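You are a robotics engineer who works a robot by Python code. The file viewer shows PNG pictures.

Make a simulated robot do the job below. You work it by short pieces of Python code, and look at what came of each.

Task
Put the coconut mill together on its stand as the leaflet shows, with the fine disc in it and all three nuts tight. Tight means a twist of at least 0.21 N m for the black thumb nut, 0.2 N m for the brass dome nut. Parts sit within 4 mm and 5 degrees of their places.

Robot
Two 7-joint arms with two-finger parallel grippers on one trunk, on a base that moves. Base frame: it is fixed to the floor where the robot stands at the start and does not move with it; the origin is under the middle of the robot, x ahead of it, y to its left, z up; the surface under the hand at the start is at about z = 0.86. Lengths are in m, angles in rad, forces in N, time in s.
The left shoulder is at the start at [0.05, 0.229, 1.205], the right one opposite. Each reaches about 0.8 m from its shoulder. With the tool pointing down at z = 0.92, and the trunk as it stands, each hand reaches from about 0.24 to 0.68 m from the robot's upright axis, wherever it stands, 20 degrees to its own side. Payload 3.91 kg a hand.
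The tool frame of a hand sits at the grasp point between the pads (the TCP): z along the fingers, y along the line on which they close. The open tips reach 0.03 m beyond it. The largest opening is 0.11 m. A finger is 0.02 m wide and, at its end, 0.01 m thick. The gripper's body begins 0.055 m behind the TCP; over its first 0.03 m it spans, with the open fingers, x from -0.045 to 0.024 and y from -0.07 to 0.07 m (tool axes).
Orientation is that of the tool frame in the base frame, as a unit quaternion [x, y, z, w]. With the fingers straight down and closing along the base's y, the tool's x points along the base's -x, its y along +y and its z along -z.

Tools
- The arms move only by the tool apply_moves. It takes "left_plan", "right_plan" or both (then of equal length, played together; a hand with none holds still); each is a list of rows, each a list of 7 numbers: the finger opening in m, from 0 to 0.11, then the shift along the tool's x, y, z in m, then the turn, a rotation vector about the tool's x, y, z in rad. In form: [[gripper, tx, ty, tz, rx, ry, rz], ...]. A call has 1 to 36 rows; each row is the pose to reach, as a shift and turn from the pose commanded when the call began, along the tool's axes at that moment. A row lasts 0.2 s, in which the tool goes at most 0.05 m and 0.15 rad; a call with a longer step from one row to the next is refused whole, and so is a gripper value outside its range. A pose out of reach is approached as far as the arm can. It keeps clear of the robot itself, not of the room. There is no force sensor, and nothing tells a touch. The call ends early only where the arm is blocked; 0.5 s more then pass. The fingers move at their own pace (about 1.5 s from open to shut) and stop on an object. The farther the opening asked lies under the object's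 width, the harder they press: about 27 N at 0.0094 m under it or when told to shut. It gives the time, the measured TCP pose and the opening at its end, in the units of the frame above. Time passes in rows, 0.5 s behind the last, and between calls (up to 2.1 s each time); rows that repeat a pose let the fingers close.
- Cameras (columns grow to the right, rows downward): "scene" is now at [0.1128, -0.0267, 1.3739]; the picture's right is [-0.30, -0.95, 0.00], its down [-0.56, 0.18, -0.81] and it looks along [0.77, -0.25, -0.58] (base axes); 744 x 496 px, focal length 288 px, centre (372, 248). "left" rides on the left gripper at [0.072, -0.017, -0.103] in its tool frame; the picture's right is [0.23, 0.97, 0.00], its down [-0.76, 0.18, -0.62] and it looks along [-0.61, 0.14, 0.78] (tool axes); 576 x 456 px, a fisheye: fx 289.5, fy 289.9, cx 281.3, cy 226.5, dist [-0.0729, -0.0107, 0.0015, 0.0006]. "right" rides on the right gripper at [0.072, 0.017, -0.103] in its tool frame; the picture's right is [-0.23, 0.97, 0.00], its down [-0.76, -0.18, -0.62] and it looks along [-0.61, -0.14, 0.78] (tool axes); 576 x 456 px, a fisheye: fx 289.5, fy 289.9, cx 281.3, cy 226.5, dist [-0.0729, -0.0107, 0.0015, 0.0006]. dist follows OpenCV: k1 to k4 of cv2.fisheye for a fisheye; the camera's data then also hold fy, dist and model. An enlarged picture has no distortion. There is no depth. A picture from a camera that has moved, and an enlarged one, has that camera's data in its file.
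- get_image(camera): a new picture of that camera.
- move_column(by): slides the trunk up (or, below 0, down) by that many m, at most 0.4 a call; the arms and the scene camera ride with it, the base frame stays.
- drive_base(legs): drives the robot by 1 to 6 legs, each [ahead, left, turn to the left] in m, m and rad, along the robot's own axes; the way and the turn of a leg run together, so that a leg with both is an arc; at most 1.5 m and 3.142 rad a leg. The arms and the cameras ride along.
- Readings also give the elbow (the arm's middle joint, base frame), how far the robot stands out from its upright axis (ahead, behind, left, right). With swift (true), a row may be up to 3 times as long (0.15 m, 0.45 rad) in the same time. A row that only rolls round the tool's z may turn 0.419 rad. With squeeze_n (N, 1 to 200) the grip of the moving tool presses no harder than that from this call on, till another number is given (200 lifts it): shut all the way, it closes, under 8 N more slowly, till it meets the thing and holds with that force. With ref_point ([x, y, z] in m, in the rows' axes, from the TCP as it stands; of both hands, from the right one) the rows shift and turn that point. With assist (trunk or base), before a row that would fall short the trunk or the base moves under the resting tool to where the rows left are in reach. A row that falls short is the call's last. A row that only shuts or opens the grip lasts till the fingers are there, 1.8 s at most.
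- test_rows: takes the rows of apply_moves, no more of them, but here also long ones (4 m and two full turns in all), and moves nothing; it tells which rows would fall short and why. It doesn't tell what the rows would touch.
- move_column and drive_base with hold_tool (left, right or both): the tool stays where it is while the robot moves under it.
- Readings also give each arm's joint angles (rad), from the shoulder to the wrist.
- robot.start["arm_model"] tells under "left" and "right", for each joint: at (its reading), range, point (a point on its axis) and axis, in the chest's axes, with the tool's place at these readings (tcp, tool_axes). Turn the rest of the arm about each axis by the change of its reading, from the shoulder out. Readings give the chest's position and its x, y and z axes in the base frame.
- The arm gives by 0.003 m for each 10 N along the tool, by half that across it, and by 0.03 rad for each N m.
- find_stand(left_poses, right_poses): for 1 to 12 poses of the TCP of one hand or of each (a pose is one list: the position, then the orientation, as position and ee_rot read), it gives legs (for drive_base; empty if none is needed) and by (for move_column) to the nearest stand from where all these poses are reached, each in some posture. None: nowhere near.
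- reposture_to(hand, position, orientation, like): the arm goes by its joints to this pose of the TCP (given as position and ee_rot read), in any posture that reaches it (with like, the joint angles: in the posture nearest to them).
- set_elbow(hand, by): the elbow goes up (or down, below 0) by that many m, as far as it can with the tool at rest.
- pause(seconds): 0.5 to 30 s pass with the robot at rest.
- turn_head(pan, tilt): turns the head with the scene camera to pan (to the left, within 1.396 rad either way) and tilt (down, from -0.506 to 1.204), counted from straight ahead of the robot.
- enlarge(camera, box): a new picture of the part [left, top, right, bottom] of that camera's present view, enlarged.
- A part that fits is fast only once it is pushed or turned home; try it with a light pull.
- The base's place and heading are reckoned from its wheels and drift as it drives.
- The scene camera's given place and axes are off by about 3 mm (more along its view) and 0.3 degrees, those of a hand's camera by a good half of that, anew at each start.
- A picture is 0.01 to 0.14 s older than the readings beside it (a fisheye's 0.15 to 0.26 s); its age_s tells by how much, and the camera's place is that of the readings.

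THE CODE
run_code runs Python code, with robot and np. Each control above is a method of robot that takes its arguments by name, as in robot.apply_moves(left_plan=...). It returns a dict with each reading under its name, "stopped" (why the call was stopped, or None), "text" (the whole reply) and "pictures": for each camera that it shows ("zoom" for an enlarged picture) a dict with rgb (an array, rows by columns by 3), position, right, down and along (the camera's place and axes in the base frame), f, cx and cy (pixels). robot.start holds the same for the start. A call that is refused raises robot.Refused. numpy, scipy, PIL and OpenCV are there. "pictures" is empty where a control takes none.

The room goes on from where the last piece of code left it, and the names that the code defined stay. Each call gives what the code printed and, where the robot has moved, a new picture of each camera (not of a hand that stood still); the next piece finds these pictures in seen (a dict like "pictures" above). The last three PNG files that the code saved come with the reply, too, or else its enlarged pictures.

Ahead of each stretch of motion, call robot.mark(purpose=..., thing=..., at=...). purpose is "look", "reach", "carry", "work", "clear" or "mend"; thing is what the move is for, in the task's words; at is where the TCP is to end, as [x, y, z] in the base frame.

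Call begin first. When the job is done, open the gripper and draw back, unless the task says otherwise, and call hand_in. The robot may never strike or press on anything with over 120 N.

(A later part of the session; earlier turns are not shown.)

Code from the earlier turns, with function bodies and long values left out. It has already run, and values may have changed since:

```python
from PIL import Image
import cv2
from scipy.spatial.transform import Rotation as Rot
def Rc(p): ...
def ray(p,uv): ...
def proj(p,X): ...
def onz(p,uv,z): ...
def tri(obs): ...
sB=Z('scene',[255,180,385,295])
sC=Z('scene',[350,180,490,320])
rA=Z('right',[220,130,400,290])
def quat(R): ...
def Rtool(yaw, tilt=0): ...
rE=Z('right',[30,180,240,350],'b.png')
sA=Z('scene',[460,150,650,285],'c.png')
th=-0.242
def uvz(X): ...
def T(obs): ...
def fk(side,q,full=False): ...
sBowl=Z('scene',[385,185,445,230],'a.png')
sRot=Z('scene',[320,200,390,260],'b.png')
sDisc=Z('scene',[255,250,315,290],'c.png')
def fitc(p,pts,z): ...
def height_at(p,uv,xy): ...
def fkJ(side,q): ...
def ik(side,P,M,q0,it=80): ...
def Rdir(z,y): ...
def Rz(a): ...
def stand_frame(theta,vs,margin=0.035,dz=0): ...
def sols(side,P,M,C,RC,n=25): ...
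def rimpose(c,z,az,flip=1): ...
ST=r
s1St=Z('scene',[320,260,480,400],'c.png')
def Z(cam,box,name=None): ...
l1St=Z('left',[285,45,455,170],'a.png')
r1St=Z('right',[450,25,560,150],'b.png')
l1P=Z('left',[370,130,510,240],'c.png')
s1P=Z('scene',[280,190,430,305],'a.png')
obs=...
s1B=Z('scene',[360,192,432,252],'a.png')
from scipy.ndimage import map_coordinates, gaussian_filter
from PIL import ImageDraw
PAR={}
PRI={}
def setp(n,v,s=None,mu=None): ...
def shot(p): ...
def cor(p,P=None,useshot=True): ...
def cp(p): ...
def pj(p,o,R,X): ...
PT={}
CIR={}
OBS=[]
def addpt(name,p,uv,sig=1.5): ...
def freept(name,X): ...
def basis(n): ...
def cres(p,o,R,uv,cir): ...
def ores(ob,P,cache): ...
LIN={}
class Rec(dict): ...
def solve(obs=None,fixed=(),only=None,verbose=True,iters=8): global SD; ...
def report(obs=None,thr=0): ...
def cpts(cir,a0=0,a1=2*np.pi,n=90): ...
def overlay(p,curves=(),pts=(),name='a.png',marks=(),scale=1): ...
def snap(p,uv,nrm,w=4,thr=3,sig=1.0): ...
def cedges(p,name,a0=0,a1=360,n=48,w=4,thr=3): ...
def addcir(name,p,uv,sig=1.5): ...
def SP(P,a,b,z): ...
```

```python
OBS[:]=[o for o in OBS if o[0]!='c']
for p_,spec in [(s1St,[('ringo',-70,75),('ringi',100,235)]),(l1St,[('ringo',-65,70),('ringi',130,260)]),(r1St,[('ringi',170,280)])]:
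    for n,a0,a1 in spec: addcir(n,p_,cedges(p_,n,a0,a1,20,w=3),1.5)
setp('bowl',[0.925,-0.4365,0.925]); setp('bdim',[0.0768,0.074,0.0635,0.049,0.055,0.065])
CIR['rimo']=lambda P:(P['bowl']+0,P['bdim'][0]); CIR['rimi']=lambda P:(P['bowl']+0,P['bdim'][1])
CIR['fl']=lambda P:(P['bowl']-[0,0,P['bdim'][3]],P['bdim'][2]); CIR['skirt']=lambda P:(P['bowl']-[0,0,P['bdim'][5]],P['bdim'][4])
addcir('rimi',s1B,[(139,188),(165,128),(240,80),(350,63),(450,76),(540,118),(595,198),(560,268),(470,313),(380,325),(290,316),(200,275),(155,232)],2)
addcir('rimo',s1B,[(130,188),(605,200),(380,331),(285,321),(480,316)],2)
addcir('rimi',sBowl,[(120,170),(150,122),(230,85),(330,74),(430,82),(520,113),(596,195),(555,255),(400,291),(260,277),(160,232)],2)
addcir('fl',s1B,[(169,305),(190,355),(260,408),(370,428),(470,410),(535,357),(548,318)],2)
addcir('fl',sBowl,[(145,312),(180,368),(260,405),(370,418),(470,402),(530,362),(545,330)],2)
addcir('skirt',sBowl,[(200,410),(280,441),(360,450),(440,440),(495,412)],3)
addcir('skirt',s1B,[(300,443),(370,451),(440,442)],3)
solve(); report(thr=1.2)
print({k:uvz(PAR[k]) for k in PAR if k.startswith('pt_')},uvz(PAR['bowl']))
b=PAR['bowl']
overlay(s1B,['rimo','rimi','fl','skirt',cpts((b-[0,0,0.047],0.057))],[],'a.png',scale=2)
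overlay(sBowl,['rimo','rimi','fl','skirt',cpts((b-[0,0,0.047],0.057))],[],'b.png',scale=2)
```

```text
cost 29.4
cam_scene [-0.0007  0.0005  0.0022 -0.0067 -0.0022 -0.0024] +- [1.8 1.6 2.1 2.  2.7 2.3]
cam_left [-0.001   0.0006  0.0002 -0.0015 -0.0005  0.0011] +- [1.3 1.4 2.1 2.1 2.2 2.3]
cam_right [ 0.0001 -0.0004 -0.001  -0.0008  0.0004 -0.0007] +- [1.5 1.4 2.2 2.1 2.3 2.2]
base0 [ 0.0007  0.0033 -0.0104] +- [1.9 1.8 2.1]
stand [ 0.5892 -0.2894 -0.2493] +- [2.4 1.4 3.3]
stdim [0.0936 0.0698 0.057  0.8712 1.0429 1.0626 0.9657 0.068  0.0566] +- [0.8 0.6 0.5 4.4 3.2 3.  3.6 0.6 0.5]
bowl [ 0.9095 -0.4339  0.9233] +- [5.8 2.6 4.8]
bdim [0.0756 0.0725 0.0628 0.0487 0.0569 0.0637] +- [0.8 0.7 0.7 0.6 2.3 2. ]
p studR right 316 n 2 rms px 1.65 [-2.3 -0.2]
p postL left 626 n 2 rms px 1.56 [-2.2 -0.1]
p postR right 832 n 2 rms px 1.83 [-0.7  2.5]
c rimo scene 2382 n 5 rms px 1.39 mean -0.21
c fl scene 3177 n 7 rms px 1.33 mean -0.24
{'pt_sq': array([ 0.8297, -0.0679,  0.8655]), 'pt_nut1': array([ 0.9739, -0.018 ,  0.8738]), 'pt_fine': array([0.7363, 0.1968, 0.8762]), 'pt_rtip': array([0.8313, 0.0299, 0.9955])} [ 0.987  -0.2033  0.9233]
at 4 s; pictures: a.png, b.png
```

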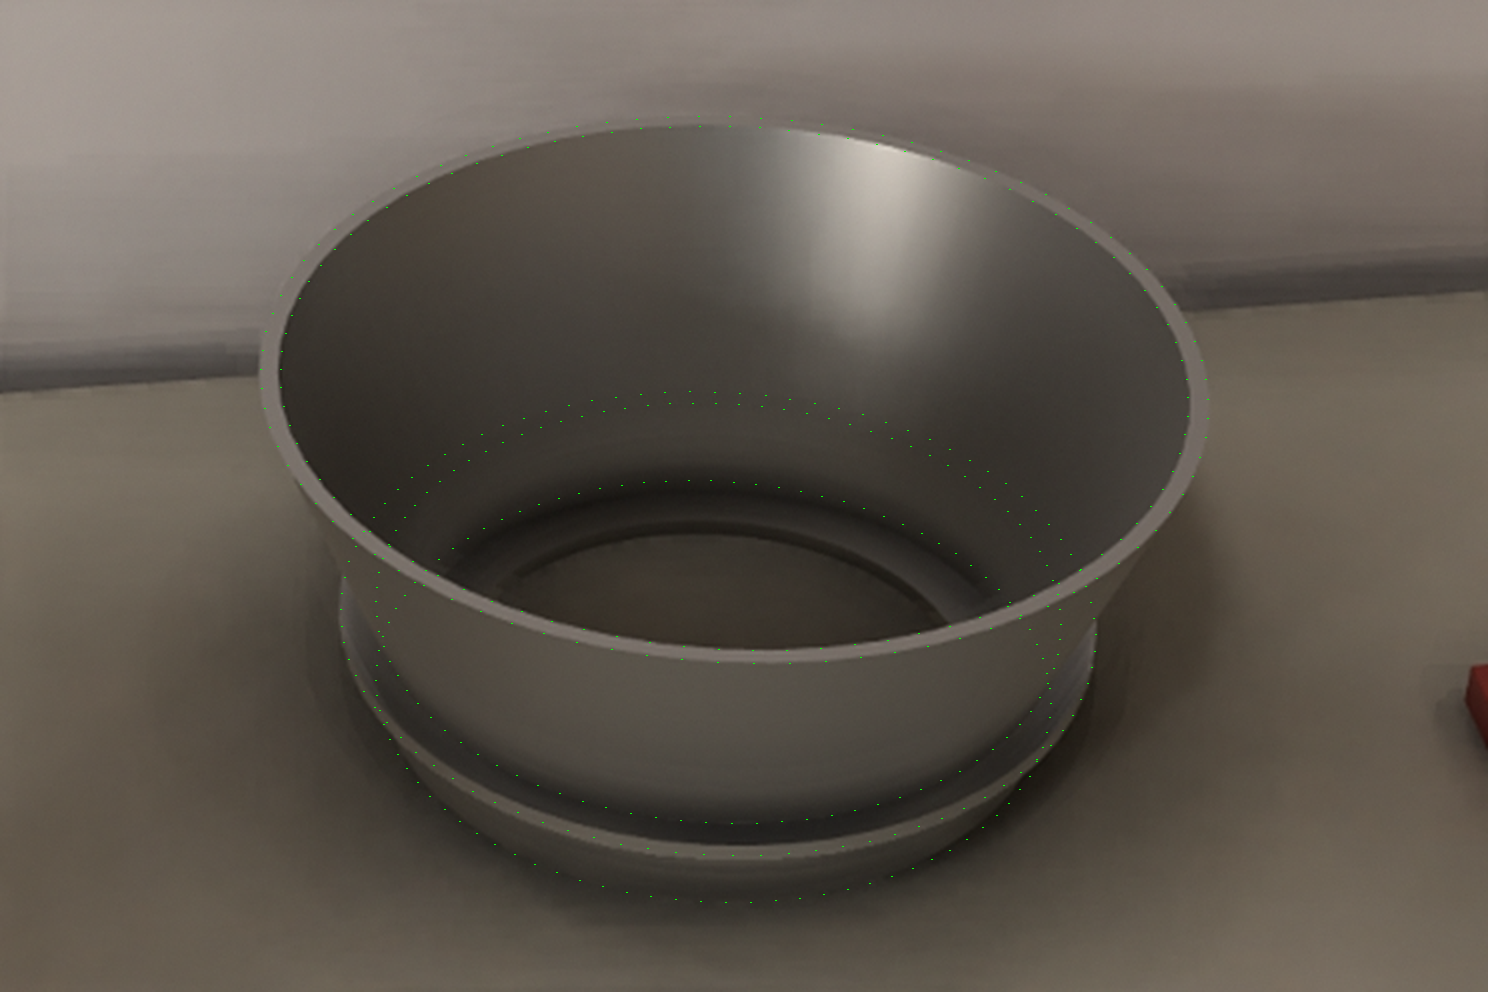

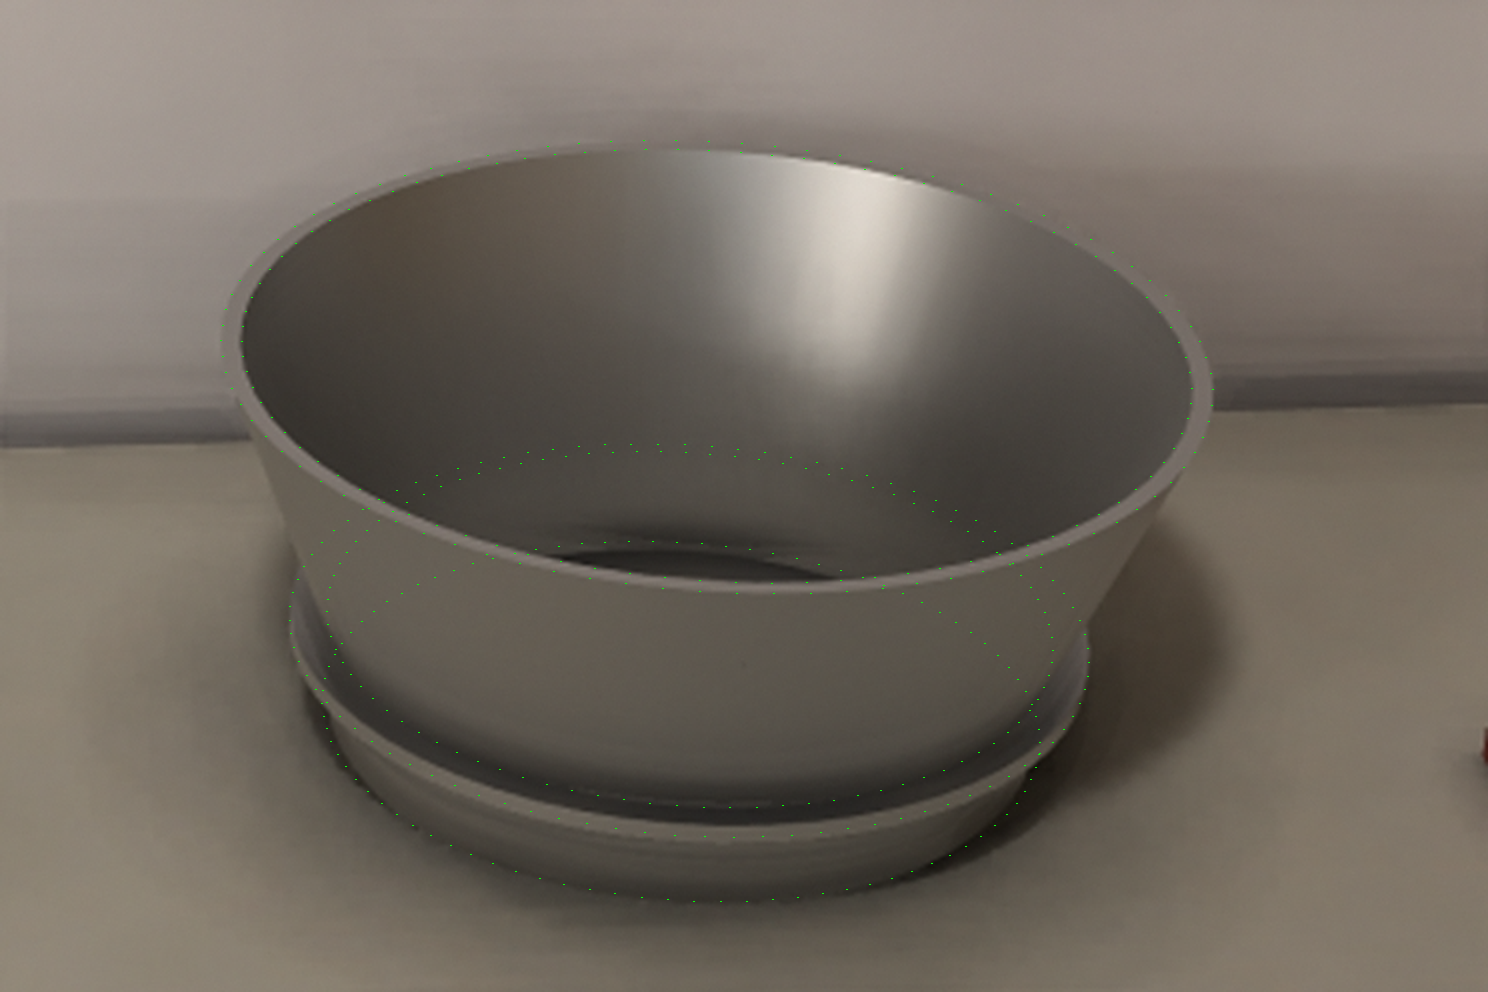

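```python
from scipy.interpolate import PchipInterpolator
from scipy.spatial.transform import Slerp
RT=Rz(th)
def W(u,v,z): return RT@np.array([u,v,z],float)
def Rt(yaw_deg,tilt_deg=0): return RT@Rtool(np.radians(yaw_deg),np.radians(tilt_deg))
def pose(side,r=None):
    r=r or ST; return np.array(r[side+'_position']),Rot.from_quat(r[side+'_ee_rot']).as_matrix()
def chest(r=None):
    r=r or ST; M=np.array(r['chest axes']).T;u,s,vt=np.linalg.svd(M); return np.array(r['chest position']),u@vt
def toolR(side,r=None):
    # finer orientation from the hand camera's axes
    return pose(side,r)[1]
GRIP={'left':0.11,'right':0.11}
def path(start,wps,v=0.042,w=0.13,ease=True,n=None):
    Ps=[start[0]]+[np.array(x[0],float) for x in wps];Rs=[start[1]]+[x[1] for x in wps];Gs=[start[2]]+[x[2] for x in wps]
    s=[0]
    for i in range(1,len(Ps)):
        vi=wps[i-1][3] if len(wps[i-1])>3 else v
        s.append(s[-1]+max(np.linalg.norm(Ps[i]-Ps[i-1])/vi,Rot.from_matrix(Rs[i]@Rs[i-1].T).magnitude()/w,1e-3))
    s=np.array(s);L=s[-1];fp=PchipInterpolator(s,np.array(Ps));fr=Slerp(s,Rot.from_matrix(np.array(Rs)))
    N=n or int(np.ceil(L+(1.6 if ease and L>2 else 0)))
    while True:
        wt=np.ones(N)
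        if ease and N>3: wt[0]=.5;wt[-1]=.3;wt[-2]=.65
        t=np.minimum(np.cumsum(wt)/wt.sum()*L,L);P=fp(t);R=fr(t).as_matrix();G=np.interp(t,s,Gs)
        dP=np.linalg.norm(np.diff(np.vstack([start[0],P]),axis=0),axis=1).max()
        dR=max(Rot.from_matrix(a@b.T).magnitude() for a,b in zip(R,[start[1]]+list(R[:-1])))
        if (dP<0.0495 and dR<0.148) or n: break
        N+=1
    return [(P[i],R[i],float(G[i])) for i in range(N)]
def rows(start,seq):
    P0,R0=start[:2]
    return [[float(g),*map(float,R0.T@(P-P0)),*map(float,Rot.from_matrix(R0.T@R).as_rotvec())] for P,R,g in seq]
def cur(side): return (*pose(side),GRIP[side])
def simarm(side,seq,show=3):
    C,RC=chest();q=np.array(ST[side+'_joint angles'])
    for i,(P,R,g) in enumerate(seq):
        q,e,pts=ik(side,RC.T@(P-C),RC.T@R,q)
        if i%show==0 or i==len(seq)-1 or e>1e-3: print(i,uvz(P).round(3),q.round(2),'elb',uvz(RC@pts[3]+C).round(3),'wr',uvz(RC@pts[5]+C).round(3),'ERR %.3f'%e if e>1e-3 else '')
def test(side,seq,start=None):
    r=robot.test_rows(**{side+'_plan':rows(start or cur(side),seq)}); print(len(seq),'rows:',r['text']); return r
CMD={}
def state(r,sides=('left',)):
    global ST; ST=r
    print('t',r['time_s'],'stopped',r['stopped'],'chest',r['chest position'])
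    for s in sides:
        P,R=pose(s); print(s,'uvz',uvz(P),'grip',r[s+'_gripper_width'],'q',r[s+'_joint angles'],'elb',uvz(np.array(r[s+'_elbow'])).round(3))
        if s in CMD: print('   err mm(uvz)',(uvz(P-CMD[s][0])*1000).round(1),'rot mrad(uvz)',(uvz(Rot.from_matrix(R@CMD[s][1].T).as_rotvec())*1000).round(1))
def run(side,seq,start=None,**kw):
    r=robot.apply_moves(**{side+'_plan':rows(start or cur(side),seq)},**kw)
    CMD[side]=seq[-1];GRIP[side]=seq[-1][2];state(r,(side,))
    if 'short' in r['text'] or r['stopped']: print(r['text'])
    return r
def rim(c,az_deg,r=0.074,a=22):
    az=np.radians(az_deg)+th;d=np.array([np.cos(az),np.sin(az),0]);a=np.radians(a)
    return np.array(c)+r*d,Rdir(-d*np.sin(a)+np.array([0,0,-np.cos(a)]),d)
Pg,Rg=rim(PAR['bowl'],105); Ppre=Pg-0.07*Rg[:,2]
st=cur('left'); Rm=Slerp([0,1],Rot.from_matrix([st[1],Rg]))(0.65).as_matrix()
seq=path(st,[(W(0.81,-0.125,1.17),Rm,0.06),(Ppre,Rg,0.04)])
simarm('left',seq); test('left',seq+[(Pg,Rg,0.04)]);
```

```text
0 [ 0.563 -0.234  1.28 ] [ 2.14  0.34 -1.4   1.62  2.15 -1.86  1.46] elb [0.693 0.022 1.369] wr [ 0.563 -0.23   1.47 ] 
3 [ 0.675 -0.175  1.246] [ 2.06  0.71 -1.44  1.75  2.02 -1.8   1.43] elb [0.733 0.12  1.323] wr [ 0.676 -0.153  1.435] 
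6 [ 0.775 -0.135  1.193] [ 1.94  0.96 -1.5   1.74  1.86 -1.68  1.35] elb [0.739 0.187 1.277] wr [ 0.773 -0.094  1.379] 
9 [ 0.863 -0.113  1.125] [ 1.8   1.06 -1.56  1.59  1.74 -1.48  1.27] elb [0.738 0.211 1.243] wr [ 0.854 -0.058  1.306] 
12 [ 0.939 -0.105  1.024] [ 1.59  1.03 -1.61  1.35  1.71 -1.21  1.18] elb [0.744 0.201 1.208] wr [ 0.924 -0.04   1.202] 
14 [ 0.961 -0.107  0.988] [ 1.52  0.99 -1.62  1.23  1.73 -1.12  1.14] elb [0.747 0.188 1.194] wr [ 0.943 -0.038  1.164] 
16 rows: every row is in reach
at 4 s; pictures: scene
```

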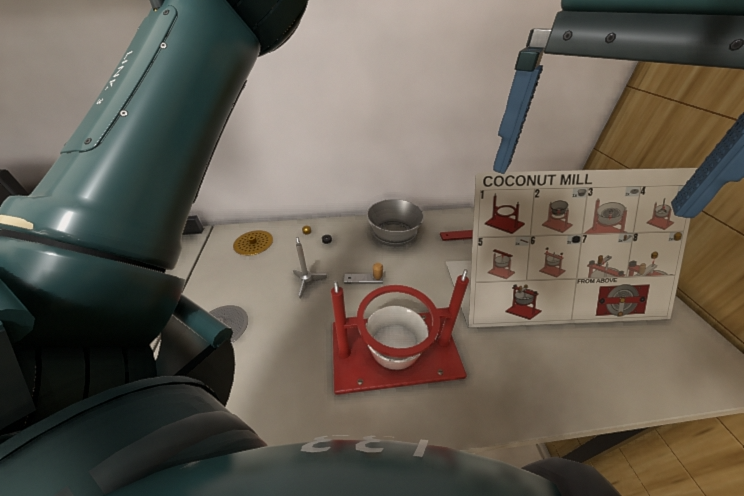

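```python
robot.mark(purpose='reach',thing='bowl',at=Pg.tolist())
r=run('left',seq)
```

```text
t 7.9 stopped None chest [0.2477, -0.0946, 1.2056]
left uvz [ 0.962  -0.1054  0.9897] grip 0.0404 q [1.56, 0.984, -1.689, 1.222, 1.772, -1.101, 1.127] elb [0.746 0.187 1.205]
   err mm(uvz) [1.  1.1 1.5] rot mrad(uvz) [ 5.2  2.5 -3.7]
at 8 s; pictures: scene, left
```

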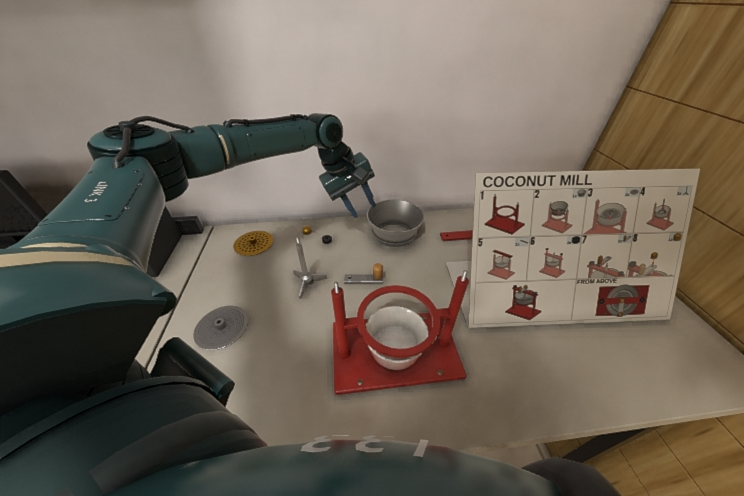

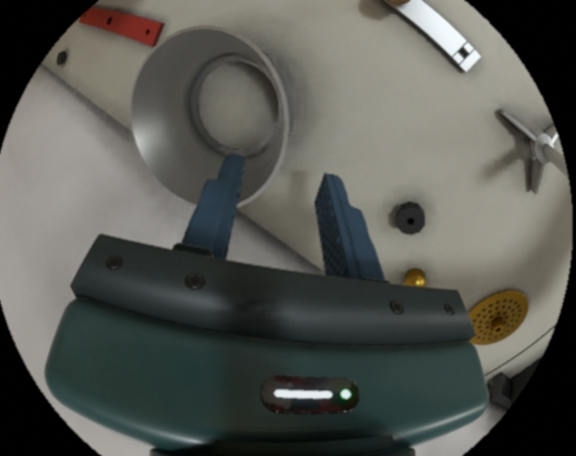

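```python
l2N=Z('left',[60,10,170,70],'a.png')
l2B=Z('left',[125,20,300,215],'b.png')
l2C=Z('left',[380,0,490,85],'c.png')
print(l2N['f'],l2B['f'],l2C['f'],l2N['position'],seen['left']['position'])
```

```text
345.4 516.0 330.7 [ 0.837  -0.3126  1.0899] [ 0.837  -0.3126  1.0899]
at 8 s; pictures: a.png, b.png, c.png
```

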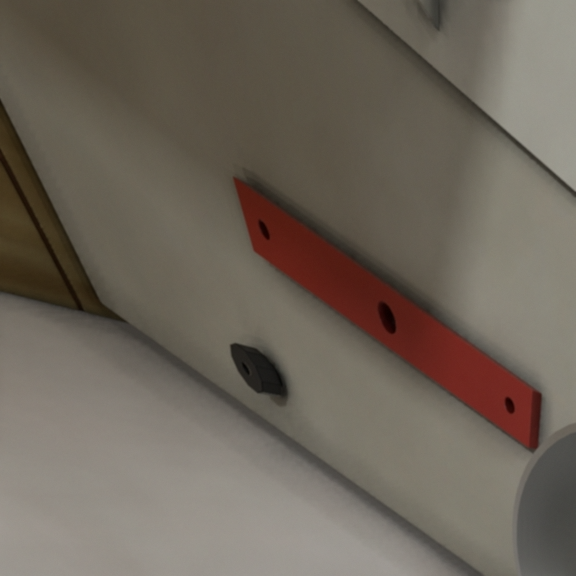

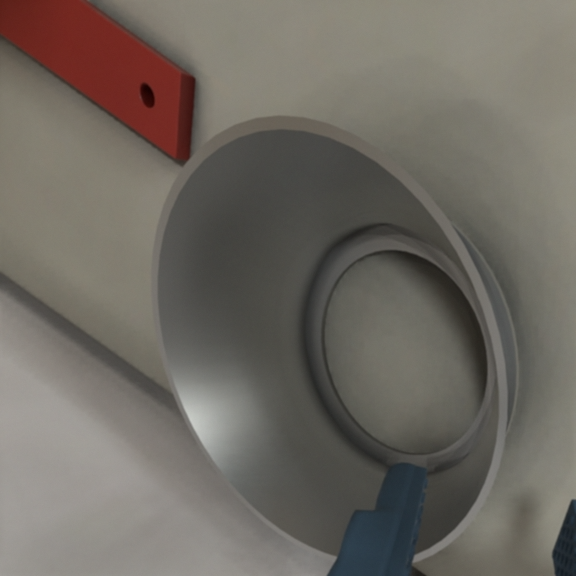

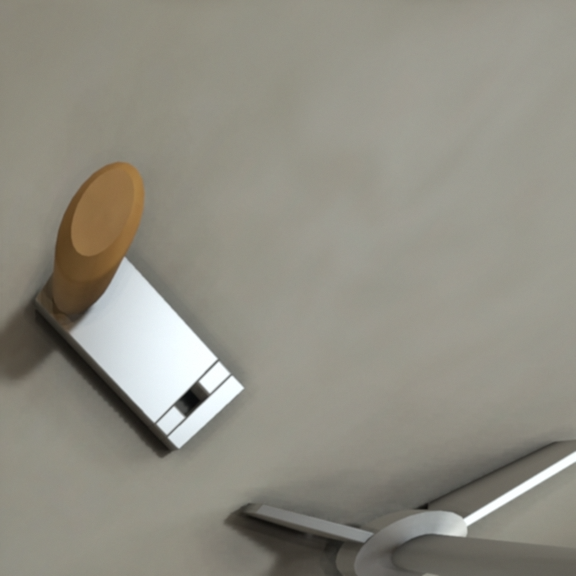

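```python
l2D=Z('left',[375,190,450,295],'a.png')
l2R=Z('left',[485,95,565,200],'b.png')
s2H=Z('scene',[310,145,430,250],'c.png')
```

```text
at 8 s; pictures: a.png, b.png, c.png
```

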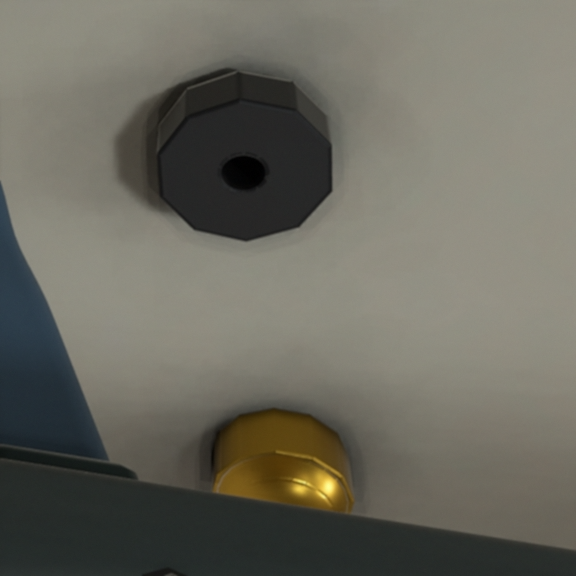

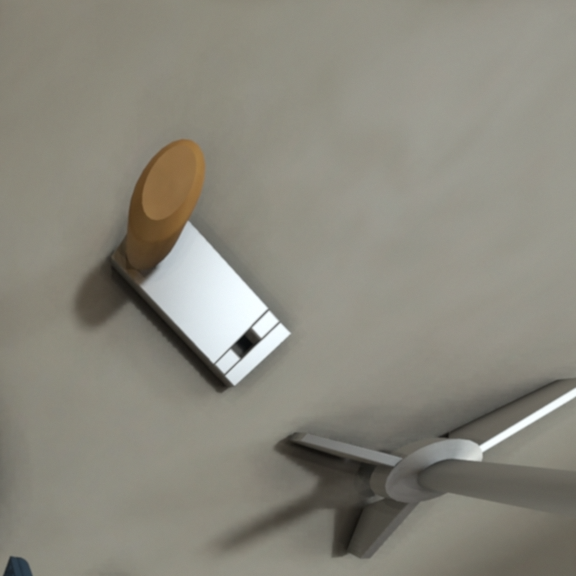

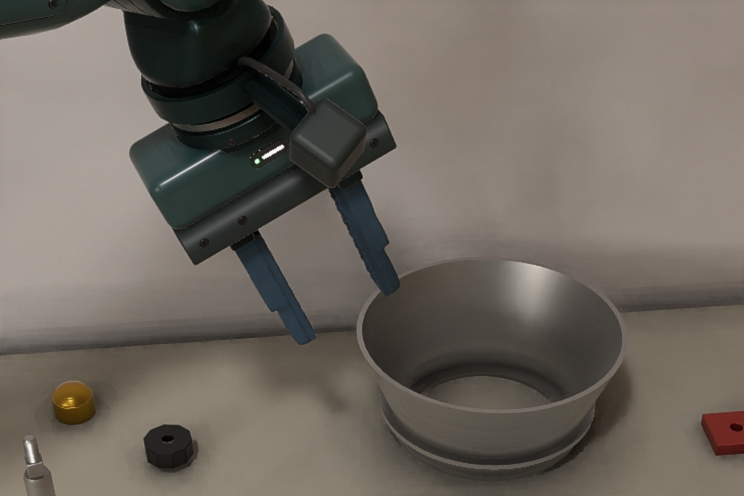

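```python
addpt('nut1',l2D,(244,172));addpt('nut1',s2H,(168,438));addpt('sq',l2C,(192,401),2)
addpt('rtip',s2H,(29,440),2.5)
addcir('rimi',l2B,[(280,130),(200,163),(165,225),(158,290),(175,380),(230,478),(290,533),(440,540),(488,460),(499,380),(480,295),(420,200),(350,148)],2)
addcir('rimo',l2B,[(280,116),(195,155),(152,285),(350,134),(440,210),(507,380),(495,465)],2)
freept('barL',onz(cp(l2N),(510,405),0.868))
addpt('barL',l2N,(510,405));addpt('barL',l2B,(147,95));addpt('barL',s2H,(736,427));addpt('barL',sC,(494,139))
solve(); report(thr=1.2)
print({k:uvz(PAR[k]) for k in PAR if k.startswith('pt_')},uvz(PAR['bowl']))
zb=PAR['pt_barL'][2]
for uv in [(264,229),(387,317),(510,405),(235,178),(254,250),(535,391),(529,447)]: print(uv,uvz(onz(cp(l2N),uv,zb)))
print('nut2',uvz(onz(cp(l2N),(246,369),PAR['pt_nut1'][2])))
print('back edge',uvz(onz(cp(l2N),(102,302),0.86)),uvz(onz(cp(l2N),(470,575),0.86)))
print('leaflet foot',uvz(onz(cp(l2N),(360,0),0.862)),uvz(onz(cp(l2N),(575,190),0.862)))
P,R=pose('left');g=ST['left_gripper_width']/2
tips=[P+R@np.array([x,s*g,0.03]) for x in(-.01,.01) for s in(-1,1)]
overlay(s2H,['rimo','rimi'],tips,'a.png',scale=2)
l2F=Z('left',[190,130,380,260]); overlay(l2F,['rimo'],tips,'b.png',scale=2)
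```

```text
cost 39.4
cam_scene [-0.0018  0.0007  0.0014 -0.0062 -0.0036 -0.0027] +- [1.6 1.5 2.  1.8 2.2 2.1]
cam_left [-0.0002 -0.0002 -0.0001 -0.0022  0.0009  0.0007] +- [1.1 1.1 2.  1.9 1.9 2.1]
cam_right [ 0.0006 -0.0004 -0.0013 -0.0012  0.0015 -0.0014] +- [1.3 1.3 1.9 2.  2.  2. ]
base0 [ 0.0004  0.0036 -0.0102] +- [1.4 1.5 2. ]
stand [ 0.5902 -0.2879 -0.2483] +- [1.3 1.  3. ]
stdim [0.0938 0.07   0.0571 0.8704 1.0425 1.0622 0.9652 0.0681 0.0568] +- [0.4 0.3 0.3 2.3 2.  2.  2.2 0.4 0.3]
bowl [ 0.9118 -0.4326  0.9225] +- [1.5 1.3 2. ]
bdim [0.0755 0.0727 0.063  0.0488 0.057  0.0639] +- [0.3 0.3 0.3 0.5 2.2 1.9]
p studR right 316 n 2 rms px 1.82 [-2.6 -0.3]
p postL left 626 n 2 rms px 1.36 [-1.9  0.1]
p postR right 832 n 2 rms px 1.83 [-0.3  2.6]
c rimo scene 2382 n 5 rms px 1.53 mean 0.57
c fl scene 3177 n 7 rms px 1.35 mean -0.25
c rimi left 516 n 13 rms px 1.53 mean -0.07
c rimo left 516 n 7 rms px 1.34 mean -0.48
{'pt_sq': array([ 0.8308, -0.0658,  0.8649]), 'pt_nut1': array([ 0.9767, -0.0151,  0.8726]), 'pt_fine': array([0.737 , 0.1995, 0.8754]), 'pt_rtip': array([0.8322, 0.0322, 0.9951]), 'pt_barL': array([ 0.9552, -0.3431,  0.8643])} [ 0.9889 -0.2014  0.9225]
(264, 229) [ 0.9539 -0.5306  0.8643]
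(387, 317) [ 0.9545 -0.437   0.8643]
(510, 405) [ 0.955  -0.3428  0.8643]
(235, 178) [ 0.9395 -0.5444  0.8643]
(254, 250) [ 0.9683 -0.5458  0.8643]
(535, 391) [ 0.94   -0.325   0.8643]
(529, 447) [ 0.9698 -0.3271  0.8643]
nut2 [ 1.044  -0.5787  0.8726]
back edge [ 1.0832 -0.7749  0.86  ] [ 1.0965 -0.3859  0.86  ]
leaflet foot [ 0.8509 -0.4303  0.862 ] [ 0.8605 -0.312   0.862 ]
at 8 s; pictures: a.png, b.png
```

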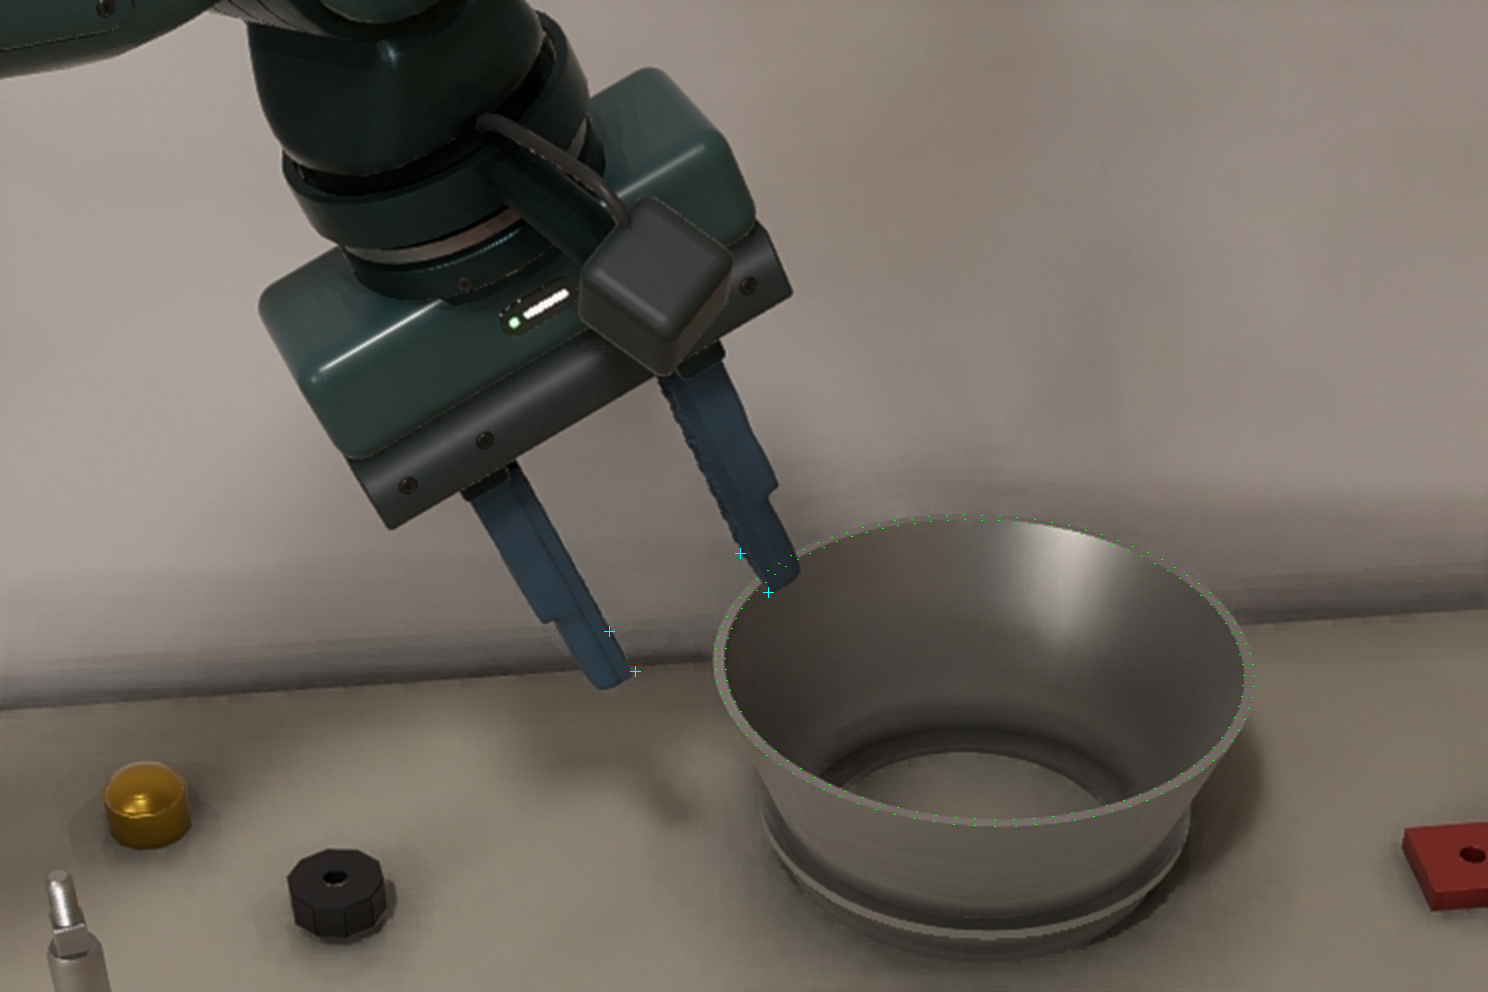

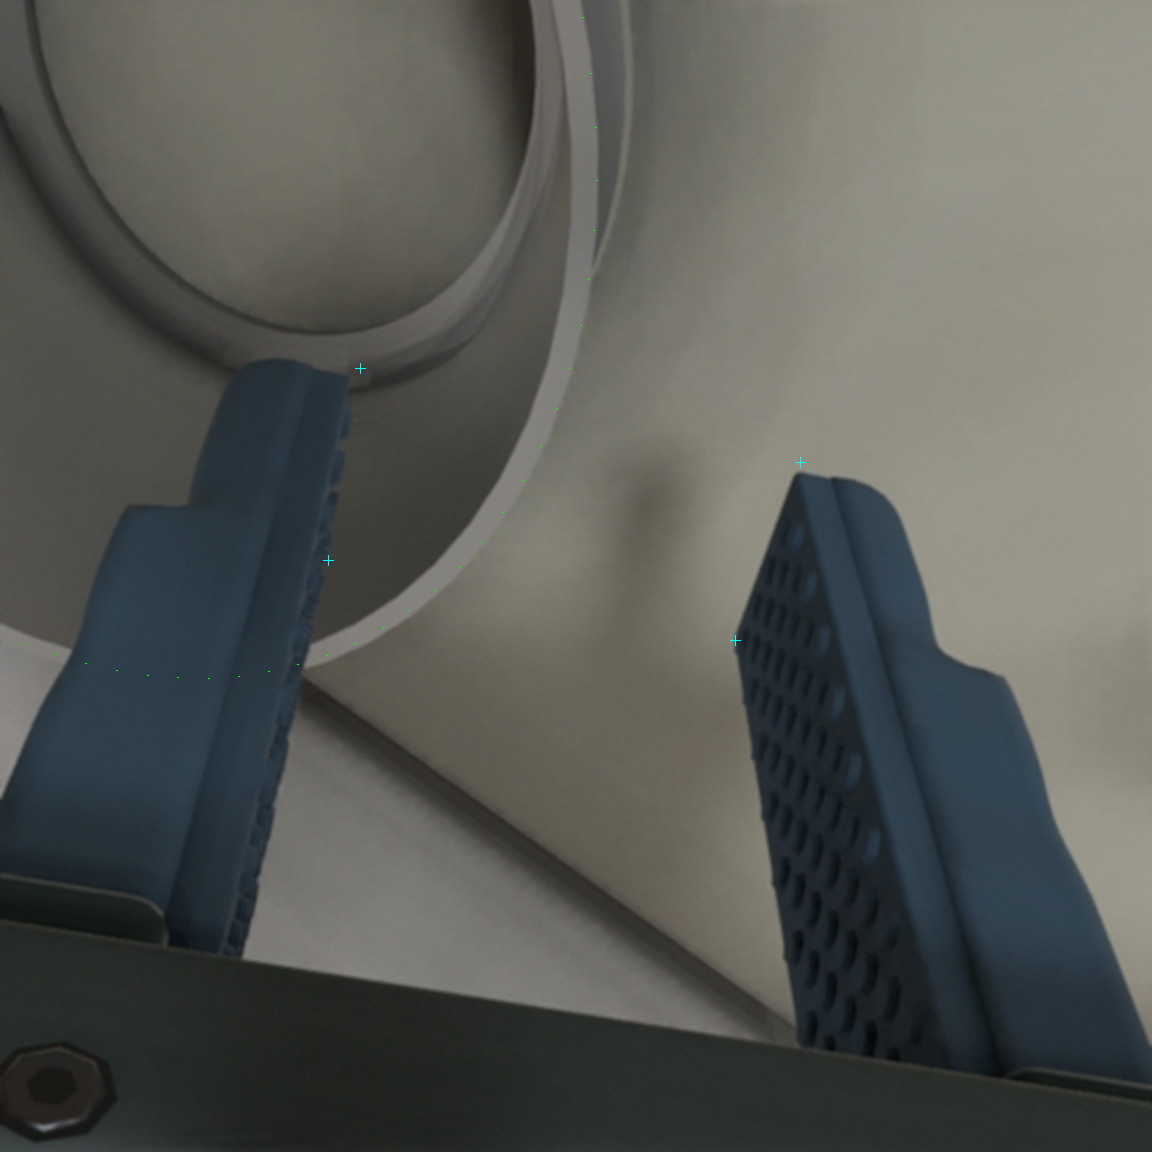

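```python
Pg,Rg=rim(PAR['bowl'],105,r=0.0741)
seq=path(cur('left'),[(Pg,Rg,0.03)],v=0.022)
seq+=[(Pg,Rg,0.0)]
r=run('left',seq)
```

```text
t 9.8 stopped None chest [0.2475, -0.0946, 1.2051]
left uvz [ 0.9674 -0.1328  0.922 ] grip 0.0 q [1.435, 0.857, -1.714, 1.065, 1.799, -0.963, 1.075] elb [0.751 0.149 1.174]
   err mm(uvz) [-2.3 -3.  -0.5] rot mrad(uvz) [-4.5 -0.9  2.6]
at 10 s; pictures: scene, left
```

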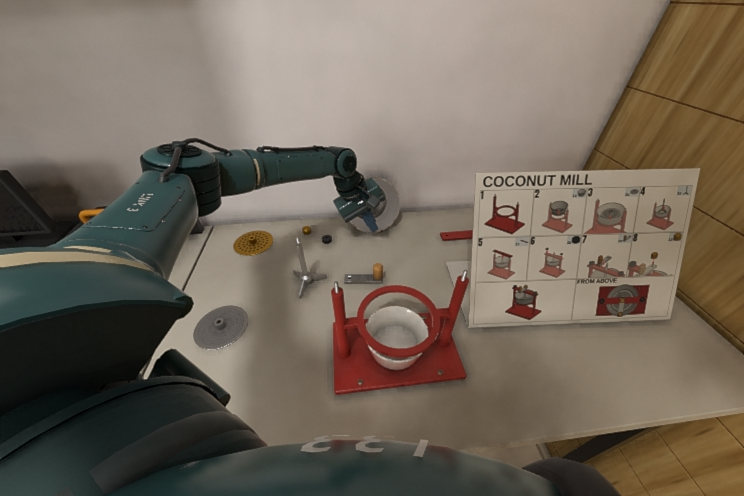

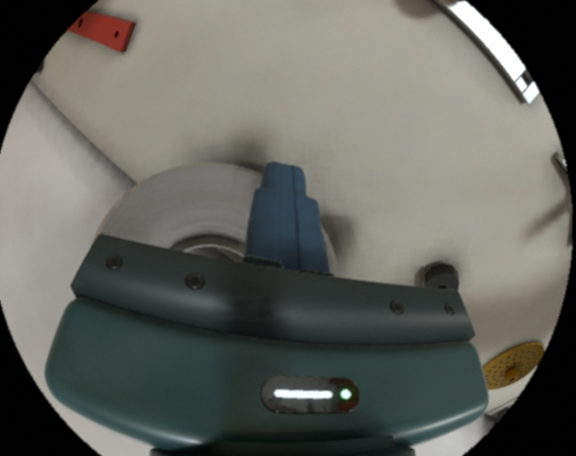

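```python
s3=Z('scene',[320,155,430,250],'a.png')
l3=Z('left',[90,140,350,290],'b.png')
r=robot.get_image(camera='right'); print(r['text'])
r3=Z('right',[505,140,570,230],'c.png')
```

```text
taken
at 10 s; pictures: a.png, b.png, c.png
```

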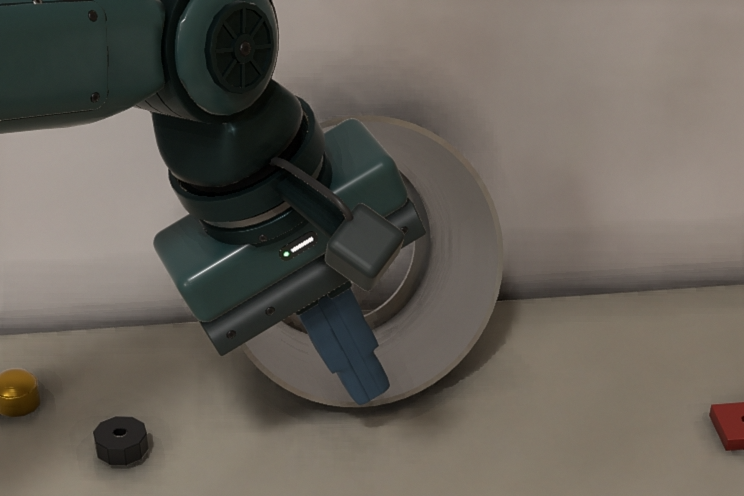

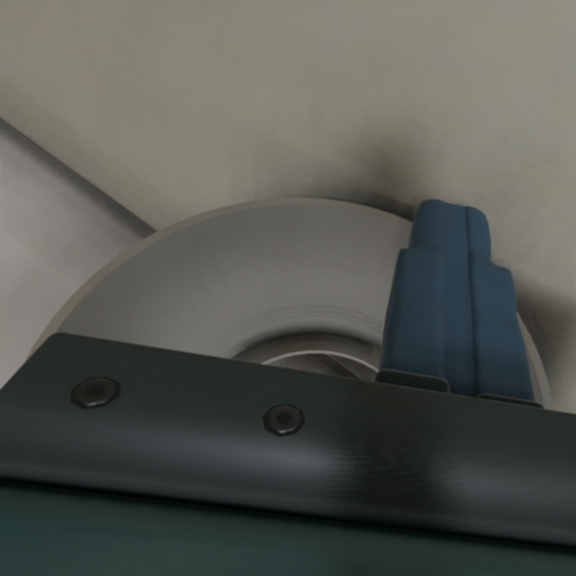

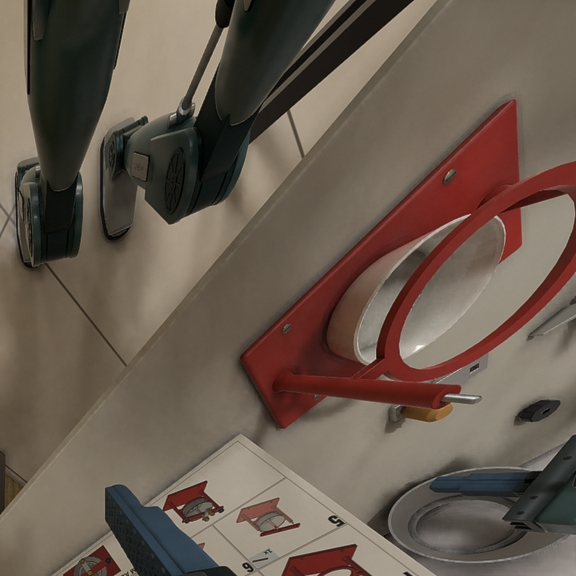

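```python
s3b=Z('scene',[320,155,430,250])
print('diff',np.abs(gaussian_filter(s3b['rgb'].astype(float)-s3['rgb'],(2,2,0))).max())
def axis(b): return np.array([np.cos(b[4])*np.cos(b[3]),np.cos(b[4])*np.sin(b[3]),np.sin(b[4])])
def mkbowl(n,init):
    setp(n,init)
    CIR[n+'o']=lambda P:(P[n][:3]+0,0.0755,axis(P[n])); CIR[n+'i']=lambda P:(P[n][:3]+0,0.0727,axis(P[n]))
    CIR[n+'f']=lambda P:(P[n][:3]-0.0488*axis(P[n]),0.063,axis(P[n])); CIR[n+'s']=lambda P:(P[n][:3]-0.064*axis(P[n]),0.055,axis(P[n]))
mkbowl('b3',[*W(1.02,-0.15,0.93),np.pi+th,0.25])
O=[]
def oc(n,p,uv,s=2): cor(p); return ('c',n,p,np.array(uv,float),s)
def op(n,p,uv,s=1.5): cor(p); return ('p',n,p,np.array(uv,float),s)
O=[oc('b3o',s3,[(385,116),(440,136),(485,185),(504,255),(490,322),(450,373),(400,401),(340,406),(285,389),(248,355)]),
   oc('b3o',l3,[(30,353),(80,285),(150,236),(230,205),(300,197),(380,209),(535,355),(550,400)]),
   oc('b3o',r3,[(388,522),(405,493),(450,473),(500,467),(400,548),(440,564),(500,565)])]
solve(O,only=lambda n:n=='b3',iters=20);report(O)
b=PAR['b3'];print(uvz(b[:3]),uvz(axis(b)),'lowest rim z',cpts(CIR['b3o'](PAR))[:,2].min(),'flange',cpts(CIR['b3f'](PAR))[:,2].min(),'skirt u max',max(uvz(x)[0] for x in cpts(CIR['b3s'](PAR))))
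P,R=pose('left');print('rim in tool',((cpts(CIR['b3o'](PAR),n=13)-P)@R))
overlay(s3,['b3o','b3f','b3s'],[],'a.png');overlay(r3,['b3o','b3f','b3s'],[],'b.png')
```

```text
diff 1.287975847455593
cost 17.7
b3 [ 0.9567 -0.3896  0.9319  3.0449  0.3474] +- [ 0.8  0.8  0.8 20.7 16.1]
c b3o scene 1505 n 10 rms px 1.98 mean 1.49
c b3o left 515 n 8 rms px 1.24 mean -0.28
c b3o right 266 n 7 rms px 3.17 mean 0.92
[ 1.0222 -0.149   0.9319] [-0.9304 -0.1362  0.3404] lowest rim z 0.8609221968957759 flange 0.856057799558756 skirt u max 1.1019385005727973
rim in tool [[-0.0757 -0.041  -0.0677]
 [-0.0729 -0.0023 -0.0631]
 [-0.0636  0.0286 -0.0411]
 [-0.0503  0.0434 -0.0075]
 [-0.0366  0.0382  0.0288]
 [-0.0261  0.0143  0.0579]
 [-0.0217 -0.0218  0.072 ]
 [-0.0245 -0.0606  0.0675]
 [-0.0338 -0.0915  0.0454]
 [-0.047  -0.1063  0.0118]
 [-0.0608 -0.101  -0.0244]
 [-0.0712 -0.0772 -0.0535]
 [-0.0757 -0.041  -0.0677]]
at 10 s; pictures: a.png, b.png
```

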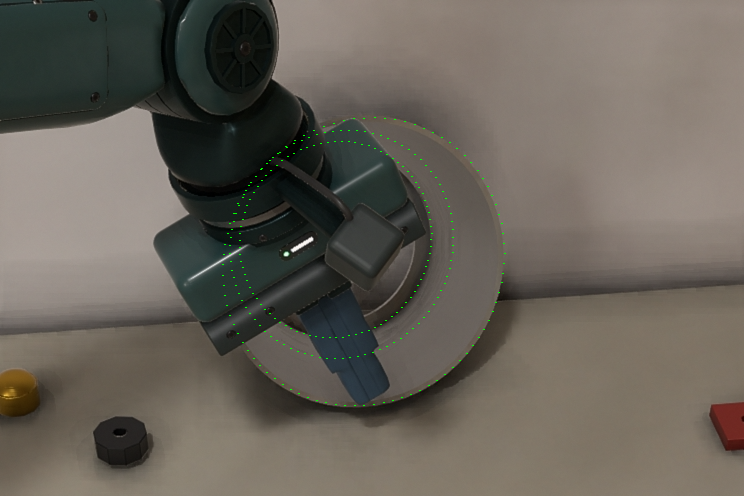

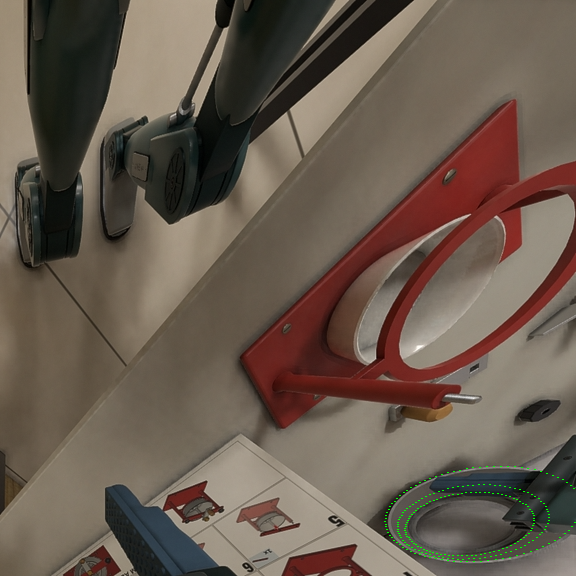

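```python
def path(start,wps,v=0.042,w=0.13,ease=True,n=None):
    # the opening switches in one step at the start of each stretch
    Ps=[start[0]]+[np.array(x[0],float) for x in wps];Rs=[start[1]]+[x[1] for x in wps];Gs=[start[2]]+[x[2] for x in wps]
    s=[0]
    for i in range(1,len(Ps)):
        vi=wps[i-1][3] if len(wps[i-1])>3 else v
        s.append(s[-1]+max(np.linalg.norm(Ps[i]-Ps[i-1])/vi,Rot.from_matrix(Rs[i]@Rs[i-1].T).magnitude()/w,1e-3))
    s=np.array(s);L=s[-1];fp=PchipInterpolator(s,np.array(Ps));fr=Slerp(s,Rot.from_matrix(np.array(Rs)))
    N=n or int(np.ceil(L+(1.6 if ease and L>2 else 0)))
    while True:
        wt=np.ones(N)
        if ease and N>3: wt[0]=.5;wt[-1]=.3;wt[-2]=.65
        t=np.minimum(np.cumsum(wt)/wt.sum()*L,L);P=fp(t);R=fr(t).as_matrix();G=[Gs[min(len(s)-1,max(1,np.searchsorted(s,x-1e-9)))] for x in t]
        dP=np.linalg.norm(np.diff(np.vstack([start[0],P]),axis=0),axis=1).max()
        dR=max(Rot.from_matrix(a@b.T).magnitude() for a,b in zip(R,[start[1]]+list(R[:-1])))
        if (dP<0.0495 and dR<0.148) or n: break
        N+=1
    return [(P[i],R[i],float(G[i])) for i in range(N)]
def mid(Ra,Rb,t): return Slerp([0,1],Rot.from_matrix([Ra,Rb]))(t).as_matrix()
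def toppinch(b,a=22):
    ax=axis(b);d=np.array([0,0,1.])-ax*ax[2];d/=np.linalg.norm(d);a=np.radians(a)
    return b[:3]+0.0741*d,Rdir(-d*np.sin(a)-ax*np.cos(a),d)
b=PAR['b3'].copy();b[4]=0.29
Pg,Rg=toppinch(b);Ppre=Pg-0.06*Rg[:,2];st=cur('left')
print(uvz(Pg),RT.T@Rg)
seq=path(st,[(W(0.945,-0.135,0.975),mid(st[1],Rg,0.15),0.0),(W(0.965,-0.15,1.04),mid(st[1],Rg,0.65),0.03),(Ppre,Rg,0.03)])
simarm('left',seq)
Pp,Rp=rim(SP(PAR,0,0,1.075),20)
seq2=path((Pg,Rg,0),[(Pg+W(-0.015,0,0.04),Rg,0),(W(0.93,-0.13,1.09),mid(Rg,Rp,0.75),0),(Pp,Rp,0)])
simarm('left',seq[-1:]+seq2); test('left',seq+[(Pg,Rg,0.03)]+seq2[1::2]);
```

```text
[ 1.0432 -0.1459  1.0029] [[-0.1448  0.6175  0.7731]
 [ 0.9895  0.0904  0.1132]
 [ 0.      0.7813 -0.6241]]
0 [ 0.961 -0.133  0.934] [ 1.48  0.88 -1.74  1.13  1.75 -0.99  1.1 ] elb [0.753 0.155 1.182] wr [ 0.941 -0.069  1.112] 
3 [ 0.945 -0.136  0.988] [ 1.65  0.86 -1.81  1.27  1.59 -1.19  1.03] elb [0.755 0.148 1.217] wr [ 0.912 -0.104  1.172] 
6 [ 0.951 -0.141  1.02 ] [ 1.74  0.77 -1.87  1.27  1.46 -1.31  0.83] elb [0.755 0.125 1.238] wr [ 0.896 -0.138  1.201] 
9 [ 0.961 -0.148  1.038] [ 1.79  0.7  -1.94  1.27  1.33 -1.35  0.62] elb [0.753 0.104 1.252] wr [ 0.878 -0.166  1.208] 
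12 [ 0.973 -0.152  1.04 ] [ 1.81  0.66 -2.03  1.31  1.17 -1.33  0.44] elb [0.752 0.093 1.258] wr [ 0.86  -0.179  1.191] 
15 [ 0.99  -0.153  1.04 ] [ 1.83  0.65 -2.14  1.36  0.99 -1.26  0.27] elb [0.751 0.09  1.261] wr [ 0.851 -0.178  1.167] 
17 [ 0.997 -0.153  1.04 ] [ 1.84  0.65 -2.17  1.37  0.93 -1.23  0.21] elb [0.751 0.09  1.262] wr [ 0.85  -0.174  1.159] 
0 [ 0.997 -0.153  1.04 ] [ 1.84  0.64 -2.18  1.37  0.93 -1.23  0.22] elb [0.75  0.089 1.264] wr [ 0.85  -0.174  1.159] 
3 [ 1.011 -0.144  1.059] [ 1.86  0.66 -2.11  1.23  1.16 -1.21 -0.01] elb [0.75  0.095 1.269] wr [ 0.887 -0.164  1.202] 
6 [ 0.98  -0.139  1.082] [ 1.88  0.69 -1.98  1.11  1.54 -1.37 -0.24] elb [0.749 0.102 1.275] wr [ 0.914 -0.148  1.26 ] 
9 [ 0.938 -0.131  1.09 ] [ 1.86  0.71 -1.87  1.01  1.83 -1.57 -0.32] elb [0.75  0.108 1.269] wr [ 0.939 -0.125  1.28 ] 
12 [ 0.85  -0.123  1.087] [ 1.87  0.87 -1.83  1.37  1.98 -1.59 -0.09] elb [0.748 0.159 1.264] wr [ 0.888 -0.107  1.273] 
15 [ 0.727 -0.114  1.077] [ 1.88  1.03 -1.81  1.83  2.09 -1.47  0.22] elb [0.739 0.206 1.254] wr [ 0.791 -0.09   1.254] 
16 [ 0.712 -0.113  1.075] [ 1.88  1.04 -1.8   1.88  2.1  -1.45  0.25] elb [0.738 0.209 1.253] wr [ 0.778 -0.088  1.251] 
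27 rows: every row is in reach
at 10 s; pictures: scene
```

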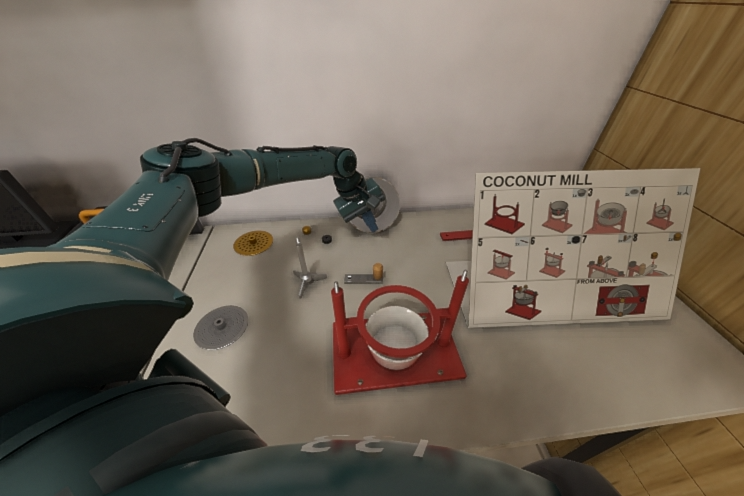

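```python
LOG=[ST]
_state=state
def state(r,sides=('left',)):
    LOG.append(r); _state(r,sides)
robot.mark(purpose='mend',thing='bowl',at=Pg.tolist())
r=run('left',seq)
print('right',r['right_position'])
p=r['pictures']['left'];P,R=pose('left');print(R.T@(p['position']-P),R.T@Rc(p))
```

```text
t 13.9 stopped None chest [0.2471, -0.0943, 1.2046]
left uvz [ 0.9989 -0.1519  1.0388] grip 0.0301 q [1.845, 0.644, -2.183, 1.358, 0.935, -1.22, 0.211] elb [0.75  0.092 1.265]
   err mm(uvz) [ 2.1  0.8 -1.5] rot mrad(uvz) [-3.6  1.2  2.4]
right [0.2412, -0.5757, 1.2081]
Traceback (most recent call last):
  File "code31", line 9, in <module>
    p=r['pictures']['left'];P,R=pose('left');print(R.T@(p['position']-P),R.T@Rc(p))
      ~~~~~~~~~~~~~^^^^^^^^
KeyError: 'left'
at 14 s; pictures: scene, left
```

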